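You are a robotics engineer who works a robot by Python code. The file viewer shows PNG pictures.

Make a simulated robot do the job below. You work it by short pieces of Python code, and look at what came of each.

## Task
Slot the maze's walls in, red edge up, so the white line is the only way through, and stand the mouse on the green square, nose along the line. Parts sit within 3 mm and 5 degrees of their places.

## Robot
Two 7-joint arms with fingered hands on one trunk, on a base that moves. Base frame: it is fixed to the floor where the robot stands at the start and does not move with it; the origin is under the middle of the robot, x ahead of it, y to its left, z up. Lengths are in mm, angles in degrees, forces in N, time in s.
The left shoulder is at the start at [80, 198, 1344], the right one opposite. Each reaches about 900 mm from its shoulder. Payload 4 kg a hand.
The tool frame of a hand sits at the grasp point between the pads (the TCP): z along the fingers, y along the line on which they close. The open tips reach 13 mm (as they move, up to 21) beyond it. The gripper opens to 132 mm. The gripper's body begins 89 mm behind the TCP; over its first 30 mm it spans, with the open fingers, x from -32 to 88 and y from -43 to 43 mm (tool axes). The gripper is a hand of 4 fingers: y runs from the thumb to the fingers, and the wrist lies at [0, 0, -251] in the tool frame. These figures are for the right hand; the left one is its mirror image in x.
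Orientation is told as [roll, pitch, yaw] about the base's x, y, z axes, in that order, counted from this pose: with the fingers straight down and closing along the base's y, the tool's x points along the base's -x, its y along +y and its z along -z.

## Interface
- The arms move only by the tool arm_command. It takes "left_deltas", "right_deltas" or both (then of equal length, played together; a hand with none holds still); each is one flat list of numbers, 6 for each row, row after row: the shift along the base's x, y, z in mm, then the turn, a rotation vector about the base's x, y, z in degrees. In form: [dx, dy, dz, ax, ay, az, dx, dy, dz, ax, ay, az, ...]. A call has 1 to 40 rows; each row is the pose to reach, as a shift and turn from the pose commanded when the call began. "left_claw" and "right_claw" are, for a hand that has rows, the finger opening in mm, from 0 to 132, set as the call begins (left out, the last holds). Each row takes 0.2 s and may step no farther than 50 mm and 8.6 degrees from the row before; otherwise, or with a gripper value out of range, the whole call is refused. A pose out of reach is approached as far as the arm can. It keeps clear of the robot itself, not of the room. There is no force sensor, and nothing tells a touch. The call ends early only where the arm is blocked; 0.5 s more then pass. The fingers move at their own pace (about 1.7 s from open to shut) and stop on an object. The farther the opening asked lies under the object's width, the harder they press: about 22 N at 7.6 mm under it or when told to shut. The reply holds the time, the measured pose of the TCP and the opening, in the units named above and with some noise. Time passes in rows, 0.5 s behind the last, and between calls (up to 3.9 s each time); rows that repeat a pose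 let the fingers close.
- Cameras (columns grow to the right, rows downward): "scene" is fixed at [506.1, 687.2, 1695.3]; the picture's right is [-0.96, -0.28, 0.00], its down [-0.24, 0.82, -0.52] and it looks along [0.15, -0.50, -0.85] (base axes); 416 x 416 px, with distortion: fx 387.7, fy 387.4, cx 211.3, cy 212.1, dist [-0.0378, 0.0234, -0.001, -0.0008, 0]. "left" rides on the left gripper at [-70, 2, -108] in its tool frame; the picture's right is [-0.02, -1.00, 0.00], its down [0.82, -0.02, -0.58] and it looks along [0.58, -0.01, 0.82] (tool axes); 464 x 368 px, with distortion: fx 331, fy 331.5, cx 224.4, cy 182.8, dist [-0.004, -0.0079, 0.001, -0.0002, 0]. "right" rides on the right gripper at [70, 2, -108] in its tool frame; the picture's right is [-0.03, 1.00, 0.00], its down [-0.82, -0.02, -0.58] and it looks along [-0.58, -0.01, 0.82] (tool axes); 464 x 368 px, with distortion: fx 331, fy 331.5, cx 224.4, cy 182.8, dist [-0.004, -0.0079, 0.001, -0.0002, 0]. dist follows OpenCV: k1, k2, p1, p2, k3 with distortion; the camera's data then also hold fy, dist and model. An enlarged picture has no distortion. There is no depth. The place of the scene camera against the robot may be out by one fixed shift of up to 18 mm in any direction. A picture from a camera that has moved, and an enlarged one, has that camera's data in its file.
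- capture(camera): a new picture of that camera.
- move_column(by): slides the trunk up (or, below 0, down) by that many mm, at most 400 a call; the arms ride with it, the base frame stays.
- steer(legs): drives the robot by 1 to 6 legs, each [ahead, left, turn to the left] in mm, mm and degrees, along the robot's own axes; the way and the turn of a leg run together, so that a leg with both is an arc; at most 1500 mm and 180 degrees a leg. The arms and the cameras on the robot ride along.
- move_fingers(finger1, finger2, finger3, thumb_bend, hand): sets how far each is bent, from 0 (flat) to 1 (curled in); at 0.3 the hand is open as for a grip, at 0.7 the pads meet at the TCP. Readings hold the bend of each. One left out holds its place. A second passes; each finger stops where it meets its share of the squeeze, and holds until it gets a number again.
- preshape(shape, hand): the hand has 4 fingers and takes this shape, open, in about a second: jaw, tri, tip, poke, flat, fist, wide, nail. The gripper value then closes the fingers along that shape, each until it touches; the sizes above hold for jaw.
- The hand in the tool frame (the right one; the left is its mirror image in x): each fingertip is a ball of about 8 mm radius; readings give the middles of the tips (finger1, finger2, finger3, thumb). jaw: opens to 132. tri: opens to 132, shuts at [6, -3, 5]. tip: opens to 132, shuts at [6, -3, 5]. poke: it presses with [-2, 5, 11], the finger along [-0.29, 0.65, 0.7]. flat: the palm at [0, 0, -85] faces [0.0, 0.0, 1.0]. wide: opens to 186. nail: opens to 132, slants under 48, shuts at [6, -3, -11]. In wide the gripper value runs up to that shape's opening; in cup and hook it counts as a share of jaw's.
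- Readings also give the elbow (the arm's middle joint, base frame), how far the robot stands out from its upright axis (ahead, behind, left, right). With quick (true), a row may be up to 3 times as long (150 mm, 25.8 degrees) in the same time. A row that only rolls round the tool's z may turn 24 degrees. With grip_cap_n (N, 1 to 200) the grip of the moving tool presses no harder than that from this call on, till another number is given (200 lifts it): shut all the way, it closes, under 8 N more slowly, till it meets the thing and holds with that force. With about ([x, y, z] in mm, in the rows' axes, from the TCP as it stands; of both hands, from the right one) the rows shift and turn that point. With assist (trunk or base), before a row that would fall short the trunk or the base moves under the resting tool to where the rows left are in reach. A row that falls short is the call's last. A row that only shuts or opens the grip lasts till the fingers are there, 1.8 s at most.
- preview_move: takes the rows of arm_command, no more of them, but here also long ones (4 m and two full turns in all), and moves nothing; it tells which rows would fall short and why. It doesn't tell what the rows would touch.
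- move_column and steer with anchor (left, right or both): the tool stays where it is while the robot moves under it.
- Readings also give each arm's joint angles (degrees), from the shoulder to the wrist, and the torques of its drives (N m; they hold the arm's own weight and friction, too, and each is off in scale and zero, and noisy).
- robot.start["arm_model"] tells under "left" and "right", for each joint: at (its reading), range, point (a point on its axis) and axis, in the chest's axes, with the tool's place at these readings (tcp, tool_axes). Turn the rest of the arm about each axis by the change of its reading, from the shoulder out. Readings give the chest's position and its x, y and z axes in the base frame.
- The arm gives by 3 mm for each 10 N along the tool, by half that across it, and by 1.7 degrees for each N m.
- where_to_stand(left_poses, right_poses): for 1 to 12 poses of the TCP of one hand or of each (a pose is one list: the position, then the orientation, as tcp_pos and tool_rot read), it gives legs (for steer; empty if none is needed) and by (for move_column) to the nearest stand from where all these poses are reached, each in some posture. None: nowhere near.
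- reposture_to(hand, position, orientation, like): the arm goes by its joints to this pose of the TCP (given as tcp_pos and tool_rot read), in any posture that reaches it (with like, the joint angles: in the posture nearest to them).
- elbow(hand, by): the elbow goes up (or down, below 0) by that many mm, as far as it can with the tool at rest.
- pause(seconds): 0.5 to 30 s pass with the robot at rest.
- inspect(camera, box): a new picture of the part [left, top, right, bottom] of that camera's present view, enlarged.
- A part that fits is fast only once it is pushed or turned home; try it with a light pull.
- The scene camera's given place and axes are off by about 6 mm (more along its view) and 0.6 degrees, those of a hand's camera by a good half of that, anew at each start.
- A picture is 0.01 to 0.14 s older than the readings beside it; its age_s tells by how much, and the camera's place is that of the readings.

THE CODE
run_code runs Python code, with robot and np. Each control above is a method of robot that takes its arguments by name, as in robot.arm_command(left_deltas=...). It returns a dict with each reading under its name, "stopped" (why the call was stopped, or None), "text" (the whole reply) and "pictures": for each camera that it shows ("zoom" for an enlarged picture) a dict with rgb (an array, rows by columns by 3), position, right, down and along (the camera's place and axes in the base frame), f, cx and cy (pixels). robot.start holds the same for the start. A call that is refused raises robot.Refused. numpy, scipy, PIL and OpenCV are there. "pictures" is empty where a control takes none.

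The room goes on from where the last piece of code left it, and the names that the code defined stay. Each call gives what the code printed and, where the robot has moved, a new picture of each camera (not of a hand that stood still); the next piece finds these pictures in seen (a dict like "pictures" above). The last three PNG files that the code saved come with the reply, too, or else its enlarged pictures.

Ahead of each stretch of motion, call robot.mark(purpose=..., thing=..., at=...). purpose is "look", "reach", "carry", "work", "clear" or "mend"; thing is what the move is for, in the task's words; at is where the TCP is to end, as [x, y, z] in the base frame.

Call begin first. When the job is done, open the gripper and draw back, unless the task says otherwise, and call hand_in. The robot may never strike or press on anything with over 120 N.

Request:
begin()

```text
The code runs in /workdir/runs/start0.
time_s: 0.0
left_tcp_pos: [449.0, 303.5, 998.4]
left_tool_rot: [0.1, -0.1, -0.1]
left_finger_gap: 132.1
left_shape: jaw
left_bend: [0.3, 0.3, 0.3, 0.3]
left_fingertips: [[-18.5, 73.9, 5.3], [18.0, 73.7, 5.3], [18.2, -73.6, 4.9], [-17.9, -73.6, 5.8]]
left_joint angles: [15.8, -28.1, 93.7, 48.5, 62.7, -151.1, 136.9]
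left_joint torques: [-0.09, 9.0, 7.86, 6.16, 0.03, 0.01, -0.11]
left_elbow: [163.6, 221.3, 1159.6]
right_tcp_pos: [374.4, -104.1, 997.9]
right_tool_rot: [0.0, -0.1, 0.0]
right_finger_gap: 132.1
right_shape: jaw
right_bend: [0.3, 0.3, 0.3, 0.3]
right_fingertips: [[18.0, 73.9, 5.6], [-17.9, 74.0, 4.8], [-18.2, -75.0, 4.7], [17.6, -73.8, 4.9]]
right_joint angles: [-17.5, -48.1, 93.7, 72.3, 106.4, 163.2, 33.9]
right_joint torques: [-0.42, 4.59, 11.98, 6.29, 0.11, 0.05, 0.11]
right_elbow: [98.7, -187.4, 1138.5]
trunk travel left (down, up): [-753.0, 87.0]
robot x, y, heading: [0.1, -2.0, -0.1]
stands out: [544.0, 275.0, 386.0, 304.0]
chest position: [1.8, -0.0, 1343.8]
chest axes: [[1.0, 0.0, -0.0013], [0.0, 1.0, -0.0004], [0.0013, 0.0004, 1.0]]
at 0 s; pictures: scene, right, left
```

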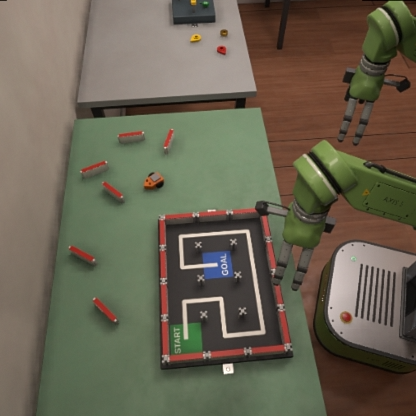

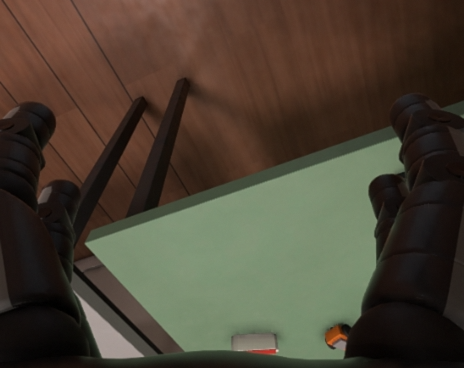

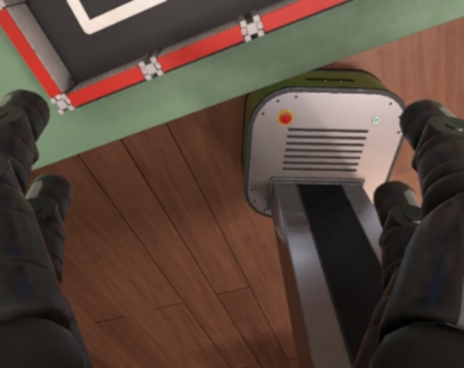

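```python
import numpy as np, cv2
from PIL import Image
print(robot.start.keys())
for k,v in robot.start['pictures'].items():
    print(k,{a:(b if a!='rgb' else b.shape) for a,b in v.items()})
print(robot.start['arm_model'])
Z={}
for n,b in dict(maze=[145,195,315,385],parts=[65,110,185,230],parts2=[50,230,150,330]).items():
    r=robot.inspect(camera='scene',box=b)
    Z[n]=r['pictures']['zoom']
    print(n,{a:(b if a!='rgb' else b.shape) for a,b in Z[n].items()})
```

```text
dict_keys(['stopped', 'text', 'time_s', 'left_tcp_pos', 'left_tool_rot', 'left_finger_gap', 'left_shape', 'left_bend', 'left_fingertips', 'left_joint angles', 'left_joint torques', 'left_elbow', 'right_tcp_pos', 'right_tool_rot', 'right_finger_gap', 'right_shape', 'right_bend', 'right_fingertips', 'right_joint angles', 'right_joint torques', 'right_elbow', 'trunk travel left (down, up)', 'robot x, y, heading', 'stands out', 'chest position', 'chest axes', 'pictures', 'arm_model'])
scene {'position': array([ 506.1,  687.2, 1695.3]), 'right': array([-0.9585, -0.285 ,  0.    ]), 'down': array([-0.2433,  0.8184, -0.5206]), 'along': array([ 0.1484, -0.499 , -0.8538]), 'f': 387.7, 'cx': 211.3, 'cy': 212.1, 'fy': 387.4, 'dist': array([-0.0378,  0.0234, -0.001 , -0.0008,  0.    ]), 'model': 'radial', 'age_s': 0.025, 'rgb': (416, 416, 3)}
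right {'position': array([ 304.1, -103.7, 1107. ]), 'right': array([ 0.0248,  0.9997, -0.0014]), 'down': array([ 0.8164, -0.0194,  0.5772]), 'along': array([ 0.577 , -0.0154, -0.8165]), 'f': 331.0, 'cx': 224.4, 'cy': 182.8, 'fy': 331.5, 'dist': array([-0.004 , -0.0079,  0.001 , -0.0002,  0.    ]), 'model': 'radial', 'age_s': 0.032, 'rgb': (368, 464, 3)}
left {'position': array([ 518.5,  304.8, 1107. ]), 'right': array([ 2.590e-02, -9.997e-01,  1.000e-04]), 'down': array([-0.8172, -0.0211,  0.5759]), 'along': array([-0.5757, -0.015 , -0.8175]), 'f': 331.0, 'cx': 224.4, 'cy': 182.8, 'fy': 331.5, 'dist': array([-0.004 , -0.0079,  0.001 , -0.0002,  0.    ]), 'model': 'radial', 'age_s': 0.056, 'rgb': (368, 464, 3)}
{'left': {'at': [15.83, -28.13, 93.74, 48.5, 62.72, -151.15, 136.89], 'range': [[-107.0, 107.0], [-66.0, 124.0], [-26.0, 95.0], [2.0, 147.0], [-164.0, 164.0], [-164.0, 164.0], [-172.0, 172.0]], 'point': [[78.1, 197.0, 100.4], [78.2, 197.0, 0.3], [2.2, 175.5, -147.9], [163.7, 221.3, -184.2], [263.6, 249.6, -177.0], [445.7, 301.2, -92.0], [445.9, 301.4, -162.0]], 'axis': [[-0.0013, -0.0004, 1.0], [0.2728, -0.9621, 0.0], [0.2728, -0.9621, 0.0], [0.2728, -0.9621, 0.0], [-0.8776, -0.2488, -0.4098], [-0.6341, -0.5924, 0.497], [-0.0031, -0.002, 1.0]], 'slides': [False, False, False, False, False, False, False], 'tcp': [446.5, 301.7, -343.4], 'tool_axes': [[-1.0, 0.0007, -0.0031], [0.0007, 1.0, 0.002], [0.0031, 0.002, -1.0]]}, 'right': {'at': [-17.5, -48.1, 93.72, 72.3, 106.42, 163.23, 33.92], 'range': [[-107.0, 107.0], [-66.0, 124.0], [-26.0, 95.0], [2.0, 147.0], [-164.0, 164.0], [-164.0, 164.0], [-172.0, 172.0]], 'point': [[78.1, -198.1, 100.2], [78.2, -198.0, 0.2], [-40.9, -235.6, -112.2], [97.8, -191.9, -203.7], [196.1, -160.9, -189.6], [370.8, -105.8, -92.2], [371.0,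 -105.7, -162.2]], 'axis': [[0.0013, 0.0004, -1.0], [0.3006, -0.9537, 0.0001], [0.3006, -0.9537, 0.0001], [0.3006, -0.9537, 0.0001], [0.842, 0.2655, 0.4696], [0.7196, 0.4835, -0.4985], [0.002, 0.0006, -1.0]], 'slides': [False, False, False, False, False, False, False], 'tcp': [371.3, -105.6, -343.5], 'tool_axes': [[-1.0, 0.0001, -0.002], [0.0001, 1.0, 0.0006], [0.002, 0.0006, -1.0]]}}
maze {'position': array([ 506.1,  687.2, 1695.3]), 'right': array([-0.9585, -0.285 ,  0.    ]), 'down': array([-0.2433,  0.8184, -0.5206]), 'along': array([ 0.1484, -0.499 , -0.8538]), 'f': 839.8, 'cx': 166.7, 'cy': 37.1, 'age_s': 0.025, 'rgb': (416, 416, 3)}
parts {'position': array([ 506.1,  687.2, 1695.3]), 'right': array([-0.9585, -0.285 ,  0.    ]), 'down': array([-0.2433,  0.8184, -0.5206]), 'along': array([ 0.1484, -0.499 , -0.8538]), 'f': 1335.2, 'cx': 506.6, 'cy': 353.7, 'age_s': 0.025, 'rgb': (416, 416, 3)}
parts2 {'position': array([ 506.1,  687.2, 1695.3]), 'right': array([-0.9585, -0.285 ,  0.    ]), 'down': array([-0.2433,  0.8184, -0.5206]), 'along': array([ 0.1484, -0.499 , -0.8538]), 'f': 1593.4, 'cx': 668.0, 'cy': -73.7, 'age_s': 0.025, 'rgb': (416, 416, 3)}
at 0 s; pictures: 002_zoom.png, 003_zoom.png, 004_zoom.png
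```

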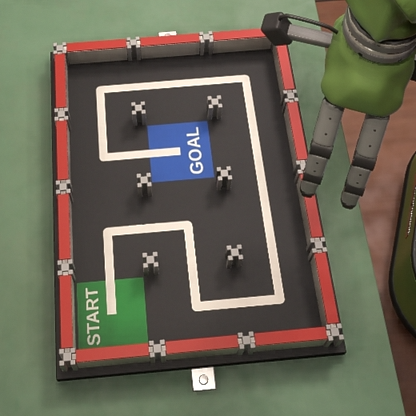

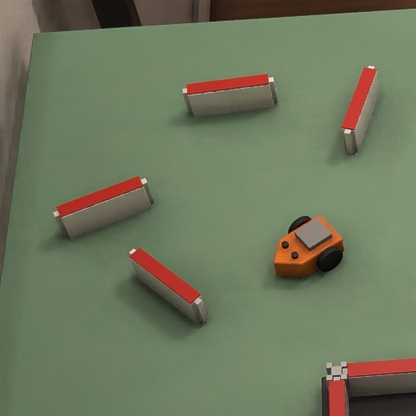

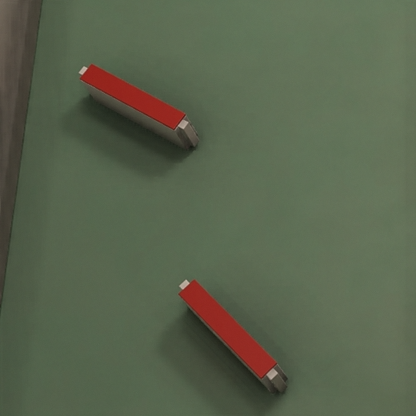

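```python
import os
print(os.getcwd(), os.listdir('.'))
def zoom(cam,box,name=None,up=2):
    r=robot.inspect(camera=cam,box=box)
    p=r['pictures']['zoom']
    if name:
        Z[name]=p
        im=Image.fromarray(p['rgb']); im=im.resize((im.width*up,im.height*up),Image.BICUBIC); im.save(name+'.png')
    return p
p=zoom('scene',[155,290,235,370],'z1');print(p['f'],p['cx'],p['cy'])
p=zoom('left',[0,0,160,127],'z2');print(p['f'],p['cx'],p['cy'],p['rgb'].shape)
p=zoom('scene',[120,145,190,215],'z3');print(p['f'],p['cx'],p['cy'])
```

```text
/workdir/runs/start0 ['now.json', '.link', '.new', '.mark', '.shown', 'printed.txt', 'pics']
1989.3 291.7 -400.8
948.9 648.6 531.1 (374, 464, 3)
2298.2 542.1 398.8
at 0 s; pictures: z1.png, z2.png, z3.png
```

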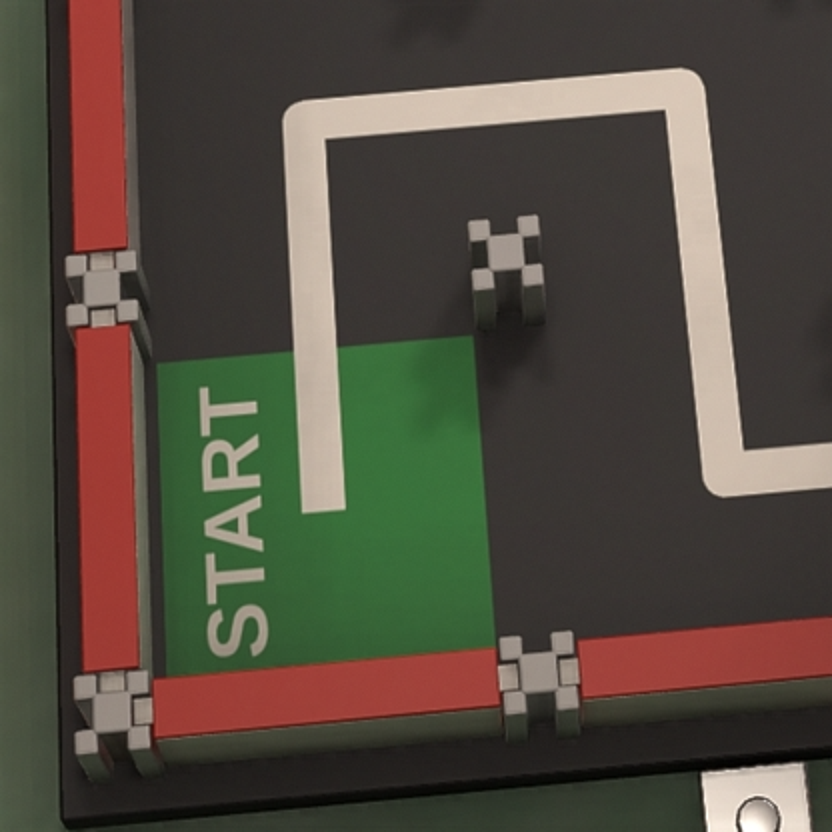

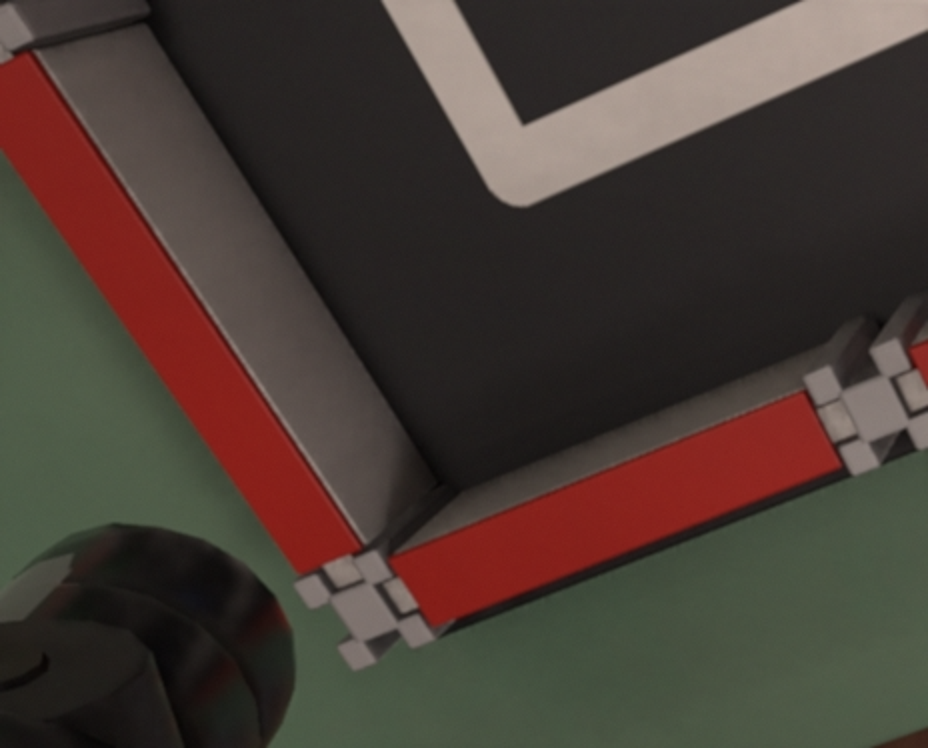

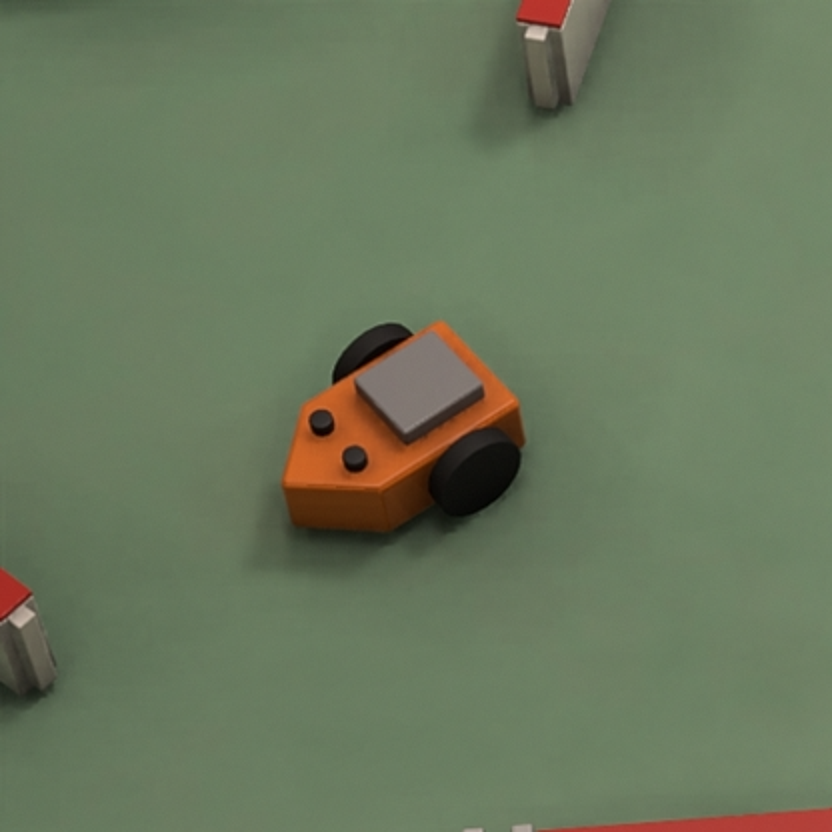

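```python
def ray(p,u,v):
    if 'dist' in p and p.get('dist') is not None:
        K=np.array([[p['f'],0,p['cx']],[0,p.get('fy',p['f']),p['cy']],[0,0,1]])
        xy=cv2.undistortPoints(np.array([[[u,v]]],float),K,np.array(p['dist']))[0,0]
    else:
        xy=[(u-p['cx'])/p['f'],(v-p['cy'])/p['f']]
    d=xy[0]*np.array(p['right'])+xy[1]*np.array(p['down'])+np.array(p['along'])
    return np.array(p['position'],float),d/np.linalg.norm(d)
def proj(p,X):
    X=np.atleast_2d(X)-p['position']
    c=np.stack([X@p['right'],X@p['down'],X@p['along']],1)
    if 'dist' in p:
        K=np.array([[p['f'],0,p['cx']],[0,p.get('fy',p['f']),p['cy']],[0,0,1]])
        return cv2.projectPoints(c,np.zeros(3),np.zeros(3),K,np.array(p['dist']))[0][:,0]
    return np.stack([p['cx']+p['f']*c[:,0]/c[:,2],p['cy']+p['f']*c[:,1]/c[:,2]],1)
def onz(p,u,v,z):
    o,d=ray(p,u,v); return o+d*(z-o[2])/d[2]
def tri(rs):
    A=np.zeros((3,3));b=np.zeros(3)
    for o,d in rs:
        M=np.eye(3)-np.outer(d,d);A+=M;b+=M@o
    X=np.linalg.solve(A,b)
    return X,[np.linalg.norm(np.cross(X-o,d)) for o,d in rs]
def u2(u,v,up=2): return ((u+.5)/up-.5,(v+.5)/up-.5)
np.set_printoptions(precision=2,suppress=True,linewidth=160)
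p=zoom('scene',[225,290,305,370],'z4')
p=zoom('left',[130,0,290,127],'z5')
p=zoom('scene',[225,200,305,280],'z6')
```

```text
at 0 s; pictures: z4.png, z5.png, z6.png
```

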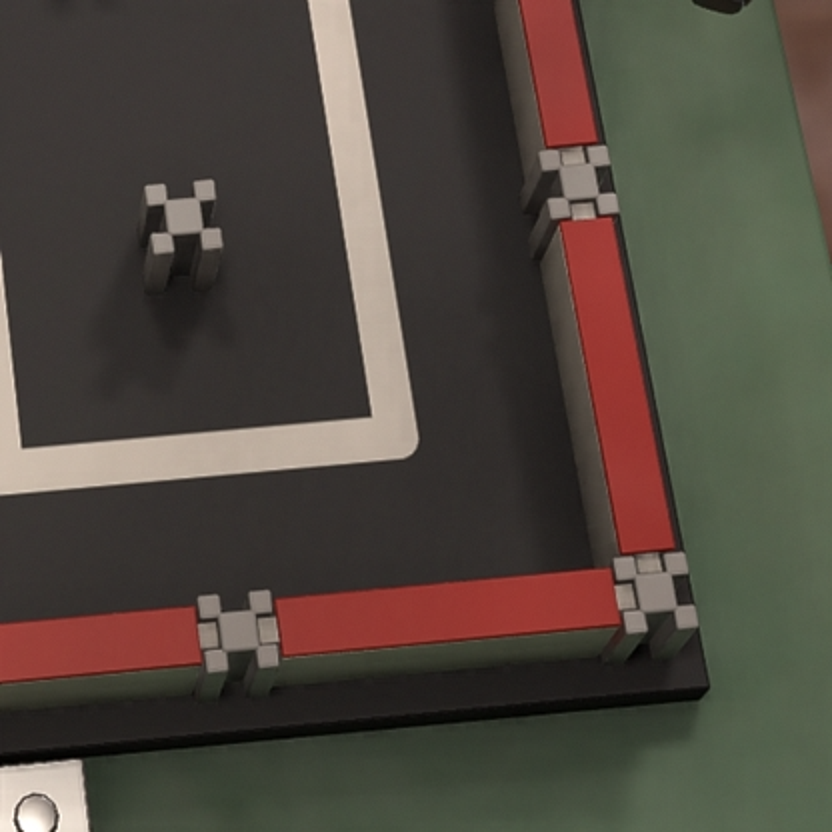

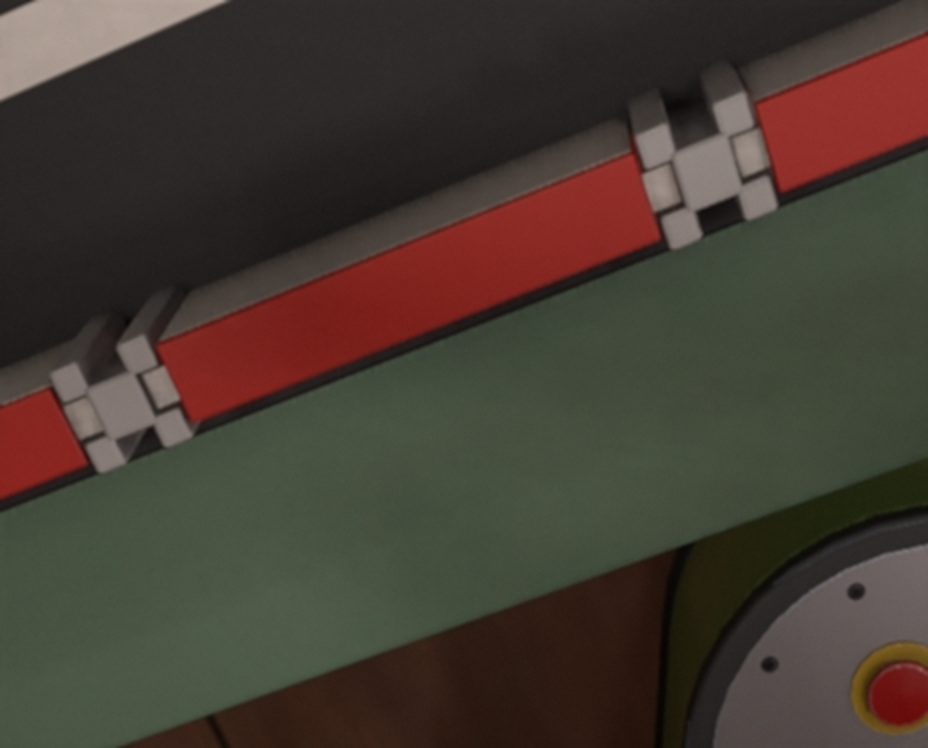

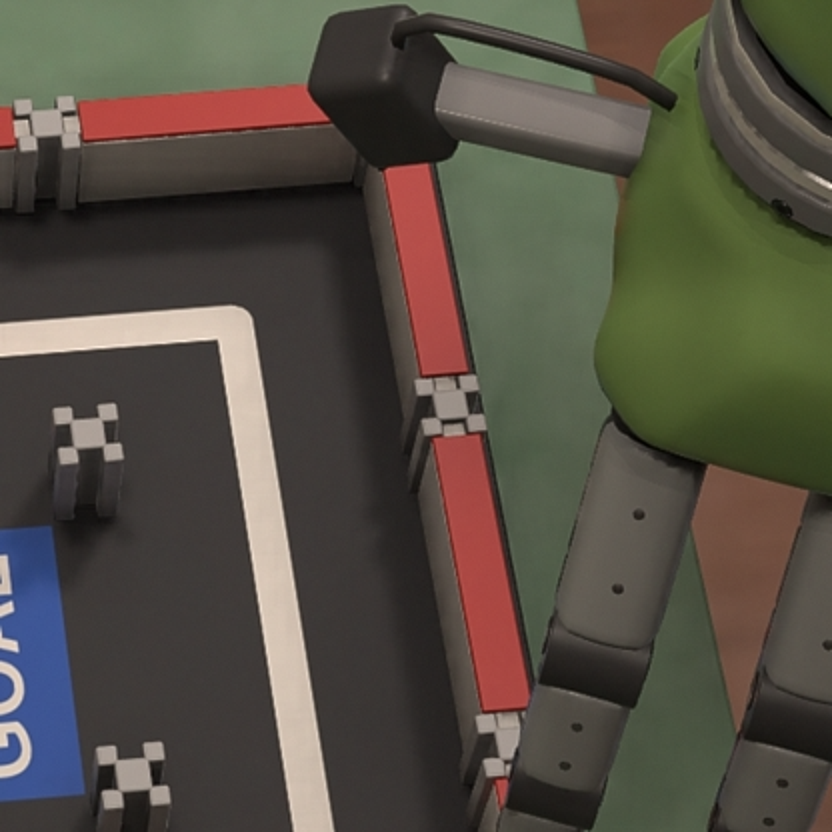

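```python
pairs={'P34':(('z4',655,592),('z2',364,610)),'P33':(('z4',579,182),('z5',121,405)),'P33b':(('z4',579,182),('z2',872,407)),
'line':(('z4',372,416),('z2',524,126))}
for k,v in pairs.items():
    X,e=tri([ray(Z[n],*u2(a,b)) for n,a,b in v]);print(k,X,e)
for z in (780,790,800,810,820):
    print(z,onz(Z['z2'],*u2(364,610),z),onz(Z['z5'],*u2(121,405),z),onz(Z['z5'],*u2(706,171),z), onz(Z['z4'],*u2(655,592),z),onz(Z['z4'],*u2(579,182),z))
p=zoom('scene',[150,200,230,280],'z7')
p=zoom('right',[210,300,370,368],'z8')
p=zoom('scene',[110,110,190,190],'z9')
```

```text
P34 [395.33 456.44 806.77] [np.float64(0.5509661049905245), np.float64(0.5509661049904129)]
P33 [428.34 369.9  800.13] [np.float64(0.30289563550214893), np.float64(0.30289563550209164)]
P33b [428.5  370.12 800.6 ] [np.float64(0.17671305855005848), np.float64(0.176713058550078)]
line [461.92 427.52 771.14] [np.float64(0.8278715141099764), np.float64(0.8278715141101283)]
780 [383.75 469.81 780.  ] [422.11 374.08 780.  ] [460.82 278.36 780.  ] [392.53 449.71 780.  ] [426.88 362.89 780.  ]
790 [387.87 464.77 790.  ] [425.06 371.96 790.  ] [462.59 279.16 790.  ] [393.77 452.3  790.  ] [427.75 366.44 790.  ]
800 [391.99 459.72 800.  ] [428.   369.84 800.  ] [464.35 279.97 800.  ] [395.01 454.9  800.  ] [428.61 369.98 800.  ]
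810 [396.11 454.67 810.  ] [430.95 367.72 810.  ] [466.12 280.78 810.  ] [396.25 457.49 810.  ] [429.48 373.52 810.  ]
820 [400.23 449.63 820.  ] [433.9 365.6 820. ] [467.88 281.59 820.  ] [397.49 460.09 820.  ] [430.34 377.07 820.  ]
at 0 s; pictures: z7.png, z8.png, z9.png
```

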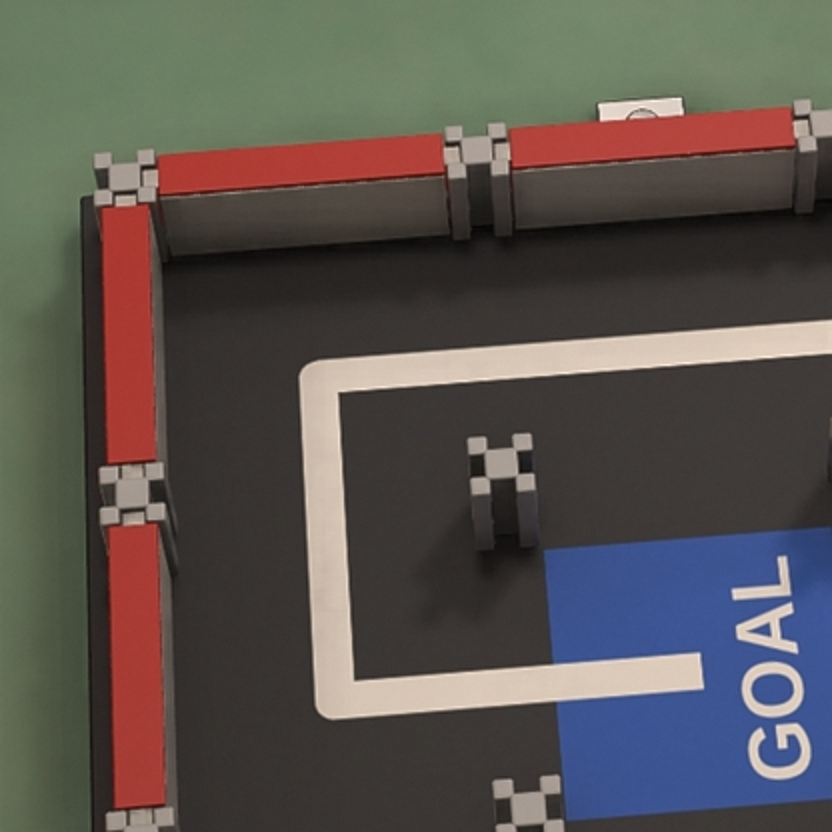

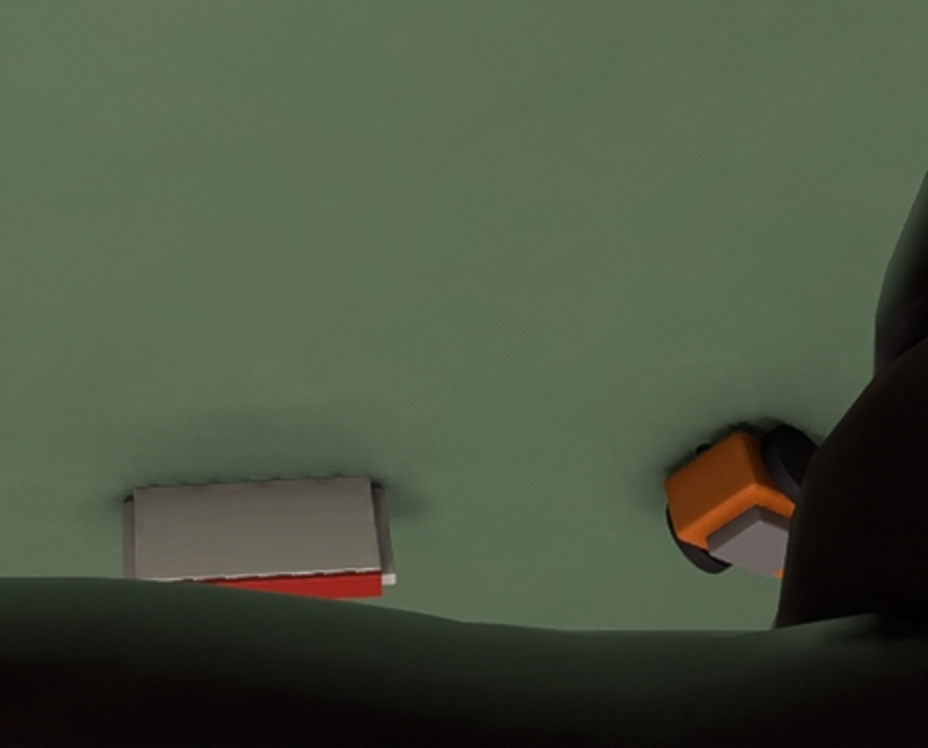

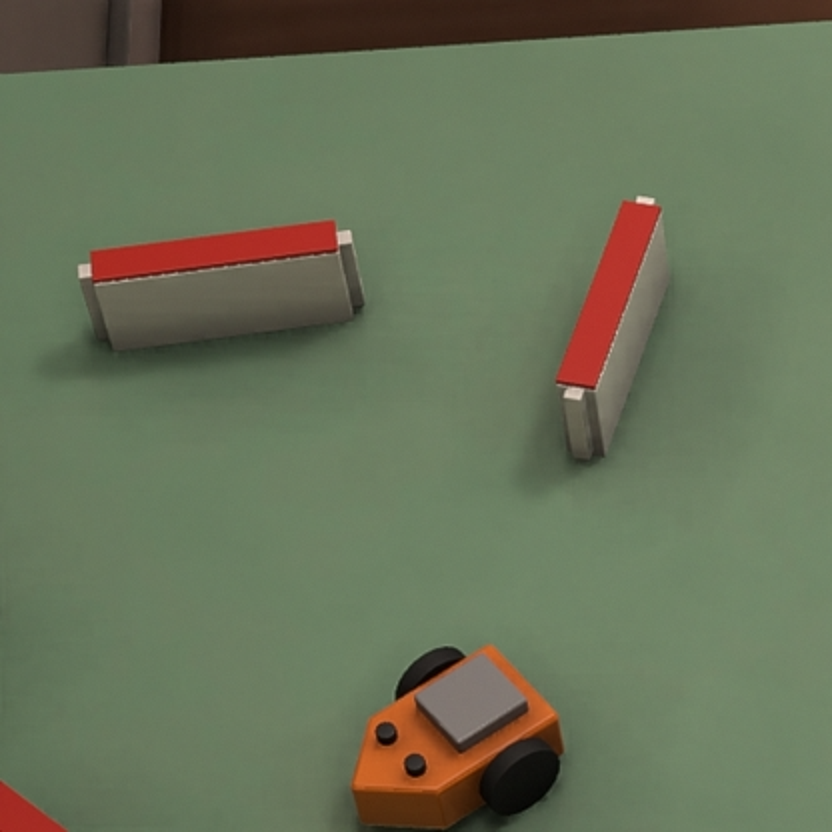

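```python
obs_scene={(0,3):('z1',101,289),(0,4):('z1',112,712),(1,3):('z1',506,252),(1,4):('z1',538,671),
(2,3):('z4',183,216),(2,4):('z4',238,630),(3,3):('z4',579,182),(3,4):('z4',655,592),
(2,0):('z6',46,123),(2,1):('z6',88,432),(3,1):('z6',449,404),(2,2):('z6',132,774),
(0,0):('z7',125,177),(1,0):('z7',477,150),(0,1):('z7',132,493),(1,1):('z7',501,462),(1,2):('z7',528,806)}
for z in (810,):
    for k,(n,a,b) in sorted(obs_scene.items()):
        print(k,onz(Z[n],*u2(a,b),z))
S0=robot.start['pictures']['scene']
print('table edge',[onz(S0,u,v,765) for u,v in [(259,108),(290,243),(326,415),(75,119),(38,415)]])
print('left cam edge',[onz(robot.start['pictures']['left'],u,v,765) for u,v in [(35,170),(235,97),(463,17)]])
print('right cam edge',[onz(robot.start['pictures']['right'],u,v,765) for u,v in [(85,243),(390,139),(160,355)]])
# heights : vertical edges
def height(p,top,bot,zt):
    T=onz(p,*u2(*top),zt); o,d=ray(p,*u2(*bot))
    t=np.dot(T[:2]-o[:2],d[:2])/np.dot(d[:2],d[:2]); B=o+t*d
    return T,B
print(height(Z['z9'],(340,251),(352,320),800),height(Z['z9'],(93,280),(113,350),800),height(Z['z9'],(595,388),(606,455),800))
print(height(Z['z7'],(482,494),(485,549),810),height(Z['z6'],(67,463),(65,519),810))
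print(height(Z['z2'],(365,545),(440,487),820))
for nm,b in dict(w1=[75,150,145,220],w2=[55,230,125,300],w3=[70,275,140,345]).items(): zoom('scene',b,nm)
```

```text
(0, 0) [781.38 221.81 810.  ]
(0, 1) [748.45 305.65 810.  ]
(0, 3) [682.08 473.81 810.  ]
(0, 4) [648.82 557.62 810.  ]
(1, 0) [697.47 188.44 810.  ]
(1, 1) [664.57 271.9  810.  ]
(1, 2) [631.45 355.59 810.  ]
(1, 3) [597.85 440.08 810.  ]
(1, 4) [564.84 524.   810.  ]
(2, 0) [613.75 155.13 810.  ]
(2, 1) [580.4  238.52 810.  ]
(2, 2) [547.38 322.66 810.  ]
(2, 3) [513.87 406.79 810.  ]
(2, 4) [480.55 490.76 810.  ]
(3, 1) [496.58 205.48 810.  ]
(3, 3) [429.48 373.52 810.  ]
(3, 4) [396.25 457.49 810.  ]
table edge [array([ 630.76, -296.66,  765.  ]), array([437.42, 176.54, 765.  ]), array([285.38, 563.59, 765.  ]), array([1203.27,  -74.1 ,  765.  ]), array([878.88, 740.5 , 765.  ])]
left cam edge [array([291.05, 532.37, 765.  ]), array([390.04, 290.09, 765.  ]), array([474.19,  79.02, 765.  ])]
right cam edge [array([ 647.83, -315.39,  765.  ]), array([488.2,  83.2, 765. ]), array([ 964.08, -249.48,  765.  ])]
(array([945.91, -46.75, 800.  ]), array([946.69, -46.28, 769.93])) (array([1011.84,  -15.15,  800.  ]), array([1012.03,  -15.02,  769.19])) (array([854.81, -18.23, 800.  ]), array([854.51, -18.39, 769.9 ]))
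(array([666.39, 281.54, 810.  ]), array([666.65, 281.64, 778.85])) (array([583.16, 248.24, 810.  ]), array([582.29, 248.09, 778.7 ]))
(array([410.87, 446.75, 820.  ]), array([410.17, 446.22, 790.4 ]))
at 0 s; pictures: w1.png, w2.png, w3.png
```

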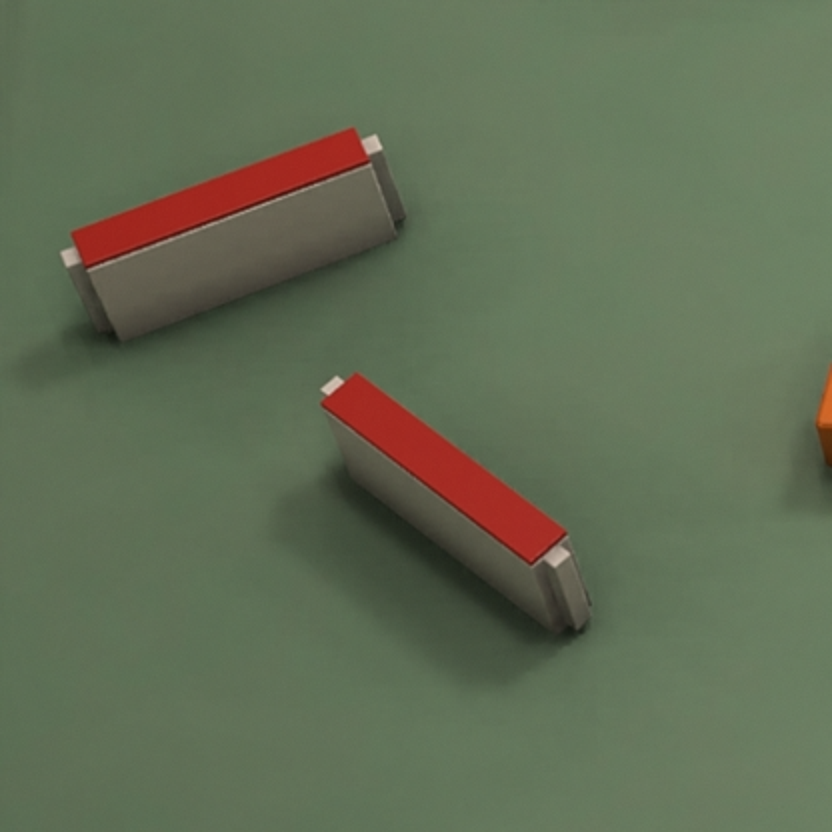

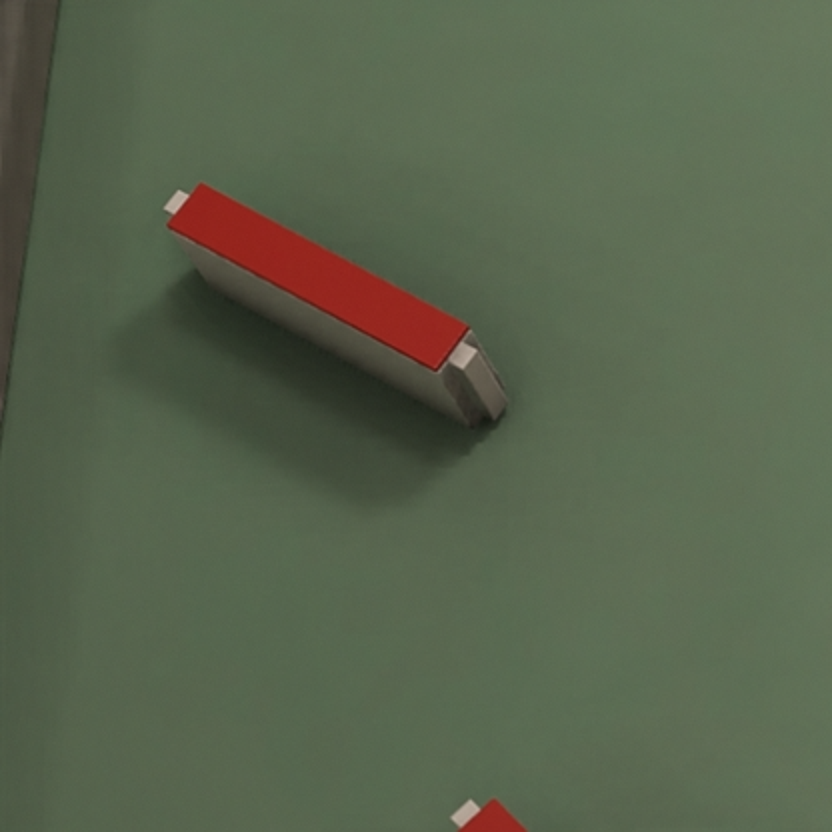

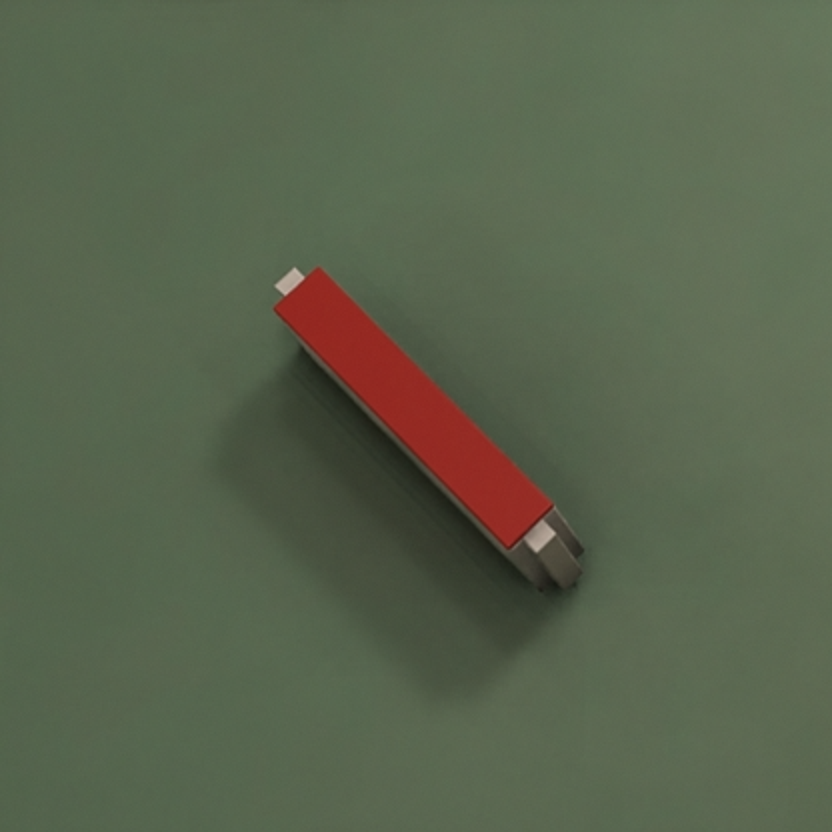

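```python
from scipy.optimize import least_squares
from scipy.spatial.transform import Rotation as Rot
def redness(rgb):
    a=rgb.astype(float); return (a[...,0]-np.maximum(a[...,1],a[...,2]))/(a[...,0]+20)
def redmask(rgb):
    a=rgb.astype(float)
    return (redness(rgb)>0.33)&(a[...,1]<a[...,2]*1.5+8)
def walls_in(p,z,minA=300):
    m=redmask(p['rgb']).astype(np.uint8)
    n,lab,st,_=cv2.connectedComponentsWithStats(m)
    out=[]
    for i in range(1,n):
        if st[i,4]<minA: continue
        x,y,w,h=st[i,:4]
        if x==0 or y==0 or x+w==m.shape[1] or y+h==m.shape[0]: continue
        vs,us=np.nonzero(lab==i)
        D=((us-p['cx'])/p['f'])[:,None]*p['right']+((vs-p['cy'])/p['f'])[:,None]*p['down']+p['along']
        X=p['position']+D*((z-p['position'][2])/D[:,2])[:,None]
        c=X.mean(0);w_,V=np.linalg.eigh(np.cov(X[:,:2].T))
        out.append((c,np.degrees(np.arctan2(V[1,1],V[0,1]))%180,np.sqrt(12*w_[::-1])))
    return out
for n in ['z9','w1','w2','w3','z1','z4','z7']:
    for w in walls_in(Z[n],802 if n in('z9','w1','w2','w3') else 810): print(n,w)
for n in ['z2','z5']:
    for w in walls_in(Z[n],820): print(n,w)
# mouse
for nm,uv in dict(nose=(283,486),fl=(305,404),fr=(384,490),bl=(440,321),br=(518,403)).items(): print(nm,onz(Z['z3'],*u2(*uv),794))
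print(height(Z['z3'],(384,491),(390,531),794))
for nm,uv in dict(a=(355,381),b=(432,333),c=(484,384),d=(406,432)).items(): print(nm,onz(Z['z3'],*u2(*uv),798))
print(onz(Z['z3'],*u2(477,476),783))
```

```text
z9 (array([862.67, -51.67, 802.  ]), np.float64(93.97000828102743), array([73.13, 12.16]))
z9 (array([980.98, -34.44, 802.  ]), np.float64(26.4555917011306), array([72.68, 12.94]))
w1 (array([1035.28,  113.82,  802.  ]), np.float64(43.50396125140992), array([72.65, 12.79]))
w1 (array([949.  , 172.73, 802.  ]), np.float64(157.12536631587642), array([72.98, 12.21]))
w2 (array([942.68, 377.01, 802.  ]), np.float64(168.43356922728546), array([73.03, 12.17]))
w3 (array([825.2 , 493.59, 802.  ]), np.float64(154.57911194792695), array([73.17, 12.1 ]))
z1 (array([665.45, 516.34, 810.  ]), np.float64(111.5848312665578), array([73.91, 12.59]))
z1 (array([606.97, 541.18, 810.  ]), np.float64(21.601964285320093), array([74. , 12.2]))
z4 (array([412.52, 416.3 , 810.  ]), np.float64(111.65246303861177), array([73.81, 12.69]))
z4 (array([438.38, 474.17, 810.  ]), np.float64(21.652617675137094), array([73.8 , 12.58]))
z7 (array([655.48, 172.18, 810.  ]), np.float64(21.66134222472786), array([73.63, 12.59]))
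z7 (array([739.57, 205.56, 810.  ]), np.float64(21.6082057683698), array([73.57, 12.61]))
z7 (array([764.98, 264.45, 810.  ]), np.float64(111.47877096955736), array([73.91, 12.84]))
z7 (array([731.79, 348.42, 810.  ]), np.float64(111.63807034766475), array([73.65, 12.78]))
z2 (array([417.26, 406.7 , 820.  ]), np.float64(111.94336874916029), array([73.89, 12.68]))
z5 (array([451.2 , 322.54, 820.  ]), np.float64(111.97269985384693), array([73.92, 12.64]))
nose [871.82 131.23 794.  ]
fl [875.74 107.07 794.  ]
fr [848.2  125.43 794.  ]
bl [853.31  74.16 794.  ]
br [826.37  92.08 794.  ]
(array([848.1 , 125.71, 794.  ]), array([848.7 , 126.07, 777.47]))
a [865.04  99.77 798.  ]
b [852.34  80.87 798.  ]
c [834.8   91.72 798.  ]
d [847.76 110.49 798.  ]
[832.23 108.25 783.  ]
at 0 s; pictures: none, as the robot has not moved
```

```python
L0=robot.start['pictures']['left']
X,e=tri([ray(S0,346,317),ray(L0,285,117)]);print('estop',X,e)
zb=X[2]-15
print('base outline',[onz(L0,u,v,zb) for u,v in [(247,150),(262,100),(320,86),(395,100),(275,182),(365,182)]])
print([onz(S0,u,v,zb) for u,v in [(322,300),(340,250),(345,340),(410,290)]])
th=np.radians(21.7); ex=np.array([np.cos(th),np.sin(th),0]); ey=np.array([-np.sin(th),np.cos(th),0])
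P34=np.array([399,455,820.])
def post(i,j): return P34+ex*90*(3-i)-ey*90*(4-j)
W=dict(A=(865,-55,94),B=(984,-38,26.5),C=(1039,111,43.5),D=(952,170,-23),E=(946,375,-11.6),F=(828,492,-25.4))
slots={'V21':((2,1),(2,2)),'V22':((2,2),(2,3)),'V13':((1,3),(1,4)),'H11':((1,1),(2,1)),'H02':((0,2),(1,2)),'H12':((1,2),(2,2))}
SC={k:(post(*a)+post(*b))/2 for k,(a,b) in slots.items()}
print(SC)
pw={k:[v[0],v[1],803,0,0,v[2]] for k,v in W.items()}
ps={k:[v[0],v[1],815,0,0,111.7 if k[0]=='V' else 21.7] for k,v in SC.items()}
def wts(**kw):
    r=robot.where_to_stand(**kw); print(r['text'])
wts(right_poses=list(pw.values())+list(ps.values()))
wts(right_poses=[pw[k] for k in 'ABCD']+list(ps.values()),left_poses=[pw['E'],pw['F']])
```

```text
estop [119.98 117.04 190.93] [np.float64(3.8772234512537476), np.float64(3.877223451253791)]
base outline [array([ -6.43, 218.36, 175.93]), array([161.76, 185.3 , 175.93]), array([207.78,  23.35, 175.93]), array([ 172.62, -204.85,  175.93]), array([-129.3 ,  114.01,  175.93]), array([-121.08, -195.57,  175.93])]
[array([221.07,  71.71, 175.93]), array([ 178.05, -174.92,  175.93]), array([112.21, 205.89, 175.93]), array([-123.84,  -72.84,  175.93])]
{'V21': array([565.81, 279.22, 820.  ]), 'V22': array([532.54, 362.84, 820.  ]), 'V13': array([582.88, 479.74, 820.  ]), 'H11': array([624.26, 254.05, 820.  ]), 'H02': array([674.61, 370.95, 820.  ]), 'H12': array([590.99, 337.67, 820.  ])}
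legs: [[375.0, 225.0, 0.0], [0.0, 0.0, 30.0]]
by: -100.0
legs: [[450.0, 150.0, 0.0], [0.0, 0.0, 15.0]]
by: 0.0
at 0 s; pictures: scene
```

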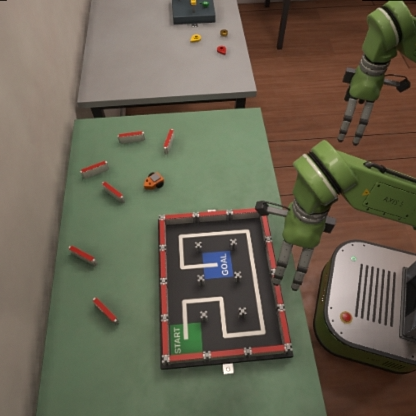

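```python
AM=robot.start['arm_model']
def fk(side,q,full=False):
    m=AM[side];R=np.eye(3);t=np.zeros(3);pts=[]
    for i in range(7):
        a=np.array(m['axis'][i]);a=a/np.linalg.norm(a);p=np.array(m['point'][i])
        pts.append(R@p+t)
        Ri=Rot.from_rotvec(a*np.radians(q[i]-m['at'][i])).as_matrix()
        t=R@(p-Ri@p)+t;R=R@Ri
    P=R@np.array(m['tcp'])+t;Rt=R@np.array(m['tool_axes']).T
    return (P,Rt,pts) if full else (P,Rt)
R0=np.diag([-1.,1,-1])
def rpy2R(r): return Rot.from_euler('xyz',r,degrees=True).as_matrix()@R0
def R2rpy(R): return Rot.from_matrix(R@R0.T).as_euler('xyz',degrees=True)
def ik(side,P,R,q0=None):
    m=AM[side];lo,hi=np.array(m['range']).T
    q0=np.array(m['at'] if q0 is None else q0)
    def f(q):
        p,r=fk(side,q)
        return np.r_[p-P,300*Rot.from_matrix(r@R.T).as_rotvec(),0.01*(q-q0)]
    s=least_squares(f,np.clip(q0,lo+3.1,hi-3.1),bounds=(lo+3,hi-3))
    return s.x,np.linalg.norm(s.fun[:6])
def teststand(u,v,hd,dz,poses,side='right'):
    B=u*ex+v*ey; Rb=Rot.from_euler('z',hd,degrees=True).as_matrix()
    print('stand',B,hd,dz)
    for k,p in poses.items():
        P=Rb.T@(np.array(p[:3])-B-[0,0,1344+dz]);R=Rb.T@rpy2R(p[3:])
        q,e=ik(side,P,R);pts=fk(side,q,True)[2]
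        print(' ',k,q.round(0),round(e,1),'ext',round(np.linalg.norm(pts[5]-pts[1])),'elbow z',round(pts[3][2]+1344+dz))
allp={**pw,**ps,'M':[852,100,790,0,0,56],'Ms':[625,496,802,0,0,-68.3]}
teststand(400,70,25,-130,allp)
teststand(420,70,25,-100,allp)
best=0
for q2 in (0,):
  for q3 in range(-26,96,4):
    for q4 in range(2,148,4):
        pts=fk('right',[0,q2,q3,q4,100,160,0],True)[2];d=np.linalg.norm(pts[5]-pts[1])
        if d>best:best=d;bq=(q3,q4)
print(best,bq)
```

```text
stand [345.77 212.94   0.  ] 25 -130
  A [ 43. -30.  89.  46. 132. 132. -71.] 0.0 ext 416 elbow z 1012
  B [ 37.   8.  57.  40. 131. 133.   2.] 0.0 ext 520 elbow z 1009
  C [ 20.  23.  44.  35. 135. 127.   6.] 0.0 ext 564 elbow z 1027
  D [ 12.   2.  54.  54. 124. 143.  70.] 0.0 ext 490 elbow z 982
  E [-10.  25.  37.  41. 133. 131.  89.] 0.0 ext 565 elbow z 1016
  F [-27.  24.  36.  45. 131. 133. 119.] 0.0 ext 560 elbow z 1009
  V21 [-48. -63.  77.  98. 121. 147.  -8.] 0.0 ext 267 elbow z 984
  V22 [-59. -50.  86.  75. 123. 144.   5.] 0.0 ext 333 elbow z 991
  V13 [-54. -14.  74.  50. 125. 141.   2.] 0.0 ext 447 elbow z 998
  H11 [-32. -55.  68. 103. 111. 158.  56.] 0.0 ext 269 elbow z 962
  H02 [-35. -27.  69.  75. 112. 158.  60.] 0.0 ext 381 elbow z 963
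  H12 [-47. -42.  70.  89. 109. 161.  68.] 0.0 ext 322 elbow z 958
  M [ 20. -35.  81.  60. 129. 136. -12.] 0.0 ext 393 elbow z 987
  Ms [-49.   7.  34.  76. 109. 161. 161.] 0.0 ext 475 elbow z 945
stand [364.35 220.33   0.  ] 25 -100
  A [ 45. -33.  85.  50. 135. 127. -70.] 0.0 ext 415 elbow z 1028
  B [ 39.   3.  57.  43. 134. 129.   4.] 0.0 ext 515 elbow z 1023
  C [ 21.  17.  46.  37. 137. 124.   7.] 0.0 ext 555 elbow z 1038
  D [ 13.  -4.  54.  57. 128. 137.  74.] 0.0 ext 483 elbow z 998
  E [-10.  19.  39.  44. 135. 127.  92.] 0.0 ext 556 elbow z 1027
  F [-29.  19.  37.  46. 134. 129. 123.] 0.0 ext 553 elbow z 1022
  V21 [-52. -63.  71. 100. 127. 138.   3.] 0.0 ext 276 elbow z 1006
  V22 [-62. -49.  79.  78. 127. 138.  13.] 0.0 ext 340 elbow z 1006
  V13 [-56. -17.  70.  53. 129. 136.   8.] 0.0 ext 448 elbow z 1012
  H11 [-35. -55.  60. 107. 121. 147.  69.] 0.0 ext 274 elbow z 985
  H02 [-37. -30.  64.  79. 119. 149.  70.] 0.0 ext 380 elbow z 980
  H12 [-50. -41.  61.  95. 116. 153.  79.] 0.0 ext 326 elbow z 971
  M [ 21. -39.  77.  65. 133. 130.  -9.] 0.0 ext 391 elbow z 1004
  Ms [-51.   7.  26.  82. 115. 154. 169.] 0.0 ext 475 elbow z 957
646.9830165440995 (-10, 18)
at 0 s; pictures: none, as the robot has not moved
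```

```python
teststand(304,23,45,-130,allp)
teststand(320,23,45,-120,allp)
```

```text
stand [273.95 133.77   0.  ] 45 -130
  A [ 60. -21.  84.  42. 131. 132. -67.] 0.0 ext 439 elbow z 1012
  B [ 55.  17.  49.  37. 133. 130.   7.] 0.0 ext 546 elbow z 1018
  C [ 39.  35.  33.  30. 138. 121.  11.] 0.0 ext 595 elbow z 1047
  D [ 31.  11.  48.  49. 127. 138.  75.] 0.0 ext 523 elbow z 995
  E [ 11.  38.  27.  34. 137. 123.  93.] 0.0 ext 599 elbow z 1042
  F [ -6.  35.  28.  38. 136. 125. 122.] 0.0 ext 592 elbow z 1033
  V21 [-22. -63.  86.  86. 125. 141.  -9.] 0.0 ext 290 elbow z 998
  V22 [-34. -44.  86.  69. 124. 143.   1.] 0.0 ext 353 elbow z 993
  V13 [-30.  -7.  70.  46. 126. 140.  -0.] 0.0 ext 469 elbow z 1002
  H11 [ -8. -50.  72.  94. 112. 158.  53.] 0.0 ext 296 elbow z 964
  H02 [-12. -20.  67.  68. 114. 155.  60.] 0.0 ext 409 elbow z 968
  H12 [-22. -36.  70.  83. 109. 161.  64.] 0.0 ext 346 elbow z 958
  M [ 37. -25.  77.  55. 129. 136. -10.] 0.0 ext 423 elbow z 987
  Ms [-26.  11.  36.  67. 117. 152. 166.] 0.0 ext 500 elbow z 961
stand [288.82 139.69   0.  ] 45 -120
  A [ 61. -25.  84.  45. 133. 131. -68.] 0.0 ext 431 elbow z 1017
  B [ 56.  12.  52.  39. 133. 130.   6.] 0.0 ext 536 elbow z 1020
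  C [ 39.  29.  37.  32. 138. 122.  10.] 0.0 ext 583 elbow z 1043
  D [ 31.   7.  50.  51. 128. 138.  74.] 0.0 ext 511 elbow z 996
  E [ 10.  32.  31.  37. 137. 124.  93.] 0.0 ext 587 elbow z 1037
  F [ -7.  30.  31.  40. 135. 126. 122.] 0.0 ext 581 elbow z 1030
  V21 [-25. -63.  82.  90. 126. 140.  -6.] 0.0 ext 286 elbow z 1000
  V22 [-36. -46.  84.  72. 125. 142.   4.] 0.0 ext 349 elbow z 997
  V13 [-32. -10.  70.  48. 127. 138.   2.] 0.0 ext 464 elbow z 1006
  H11 [-10. -51.  68.  99. 114. 155.  57.] 0.0 ext 290 elbow z 968
  H02 [-14. -23.  66.  71. 116. 153.  63.] 0.0 ext 401 elbow z 972
  H12 [-24. -37.  66.  88. 110. 160.  67.] 0.0 ext 341 elbow z 960
  M [ 38. -29.  77.  58. 130. 134.  -9.] 0.0 ext 413 elbow z 992
  Ms [-27.   8.  37.  68. 118. 150. 169.] 0.0 ext 493 elbow z 965
at 0 s; pictures: none, as the robot has not moved
```

```python
ST={}
def keep(r):
    ST.update({k:v for k,v in r.items() if k not in('pictures','text')}); return r
def show(r=None):
    s=ST
    print('t',s['time_s'],'pos',s['right_tcp_pos'],'rot',s['right_tool_rot'],'gap',s['right_finger_gap'],'q',s['right_joint angles'],'stop',s['stopped'])
VIEWS={}
VIEWS['r0']=dict(pic=robot.start['pictures']['right'],pos=robot.start['right_tcp_pos'],rot=robot.start['right_tool_rot'])
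robot.mark(purpose='reach',thing='the maze walls',at=[612,327,998])
r=keep(robot.steer(legs=[[312,21,45]]));print(r['text'])
```

```text
time_s: 3.0
left_tcp_pos: [367.1, 673.3, 998.0]
left_tool_rot: [0.0, 0.1, 46.2]
left_finger_gap: 132.1
left_shape: jaw
left_bend: [0.3, 0.3, 0.3, 0.3]
left_fingertips: [[-18.5, 73.9, 5.3], [18.0, 73.7, 5.3], [18.2, -73.6, 4.9], [-17.9, -73.6, 5.8]]
left_joint angles: [15.8, -27.9, 93.8, 48.2, 62.8, -151.2, 137.0]
left_joint torques: [0.53, 8.85, 8.52, 6.16, 0.15, -0.07, -0.06]
left_elbow: [229.5, 412.1, 1154.8]
right_tcp_pos: [609.0, 337.7, 998.0]
right_tool_rot: [-0.1, 0.2, 46.4]
right_finger_gap: 132.1
right_shape: jaw
right_bend: [0.3, 0.3, 0.3, 0.3]
right_fingertips: [[18.0, 73.9, 5.6], [-17.9, 74.0, 4.8], [-18.2, -75.0, 4.7], [17.6, -73.8, 4.9]]
right_joint angles: [-17.5, -47.9, 93.6, 72.1, 106.4, 163.2, 33.9]
right_joint torques: [-1.04, 4.2, 12.49, 6.32, 0.02, 0.13, 0.16]
right_elbow: [481.3, 80.0, 1139.2]
trunk travel left (down, up): [-753.0, 87.0]
robot x, y, heading: [273.8, 141.7, 46.5]
stands out: [545.0, 275.0, 386.0, 303.0]
chest position: [275.8, 141.4, 1343.4]
chest axes: [[0.6914, 0.7225, -0.0022], [-0.7225, 0.6914, -0.0007], [0.001, 0.002, 1.0]]
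at 3 s; pictures: scene, right, left
```

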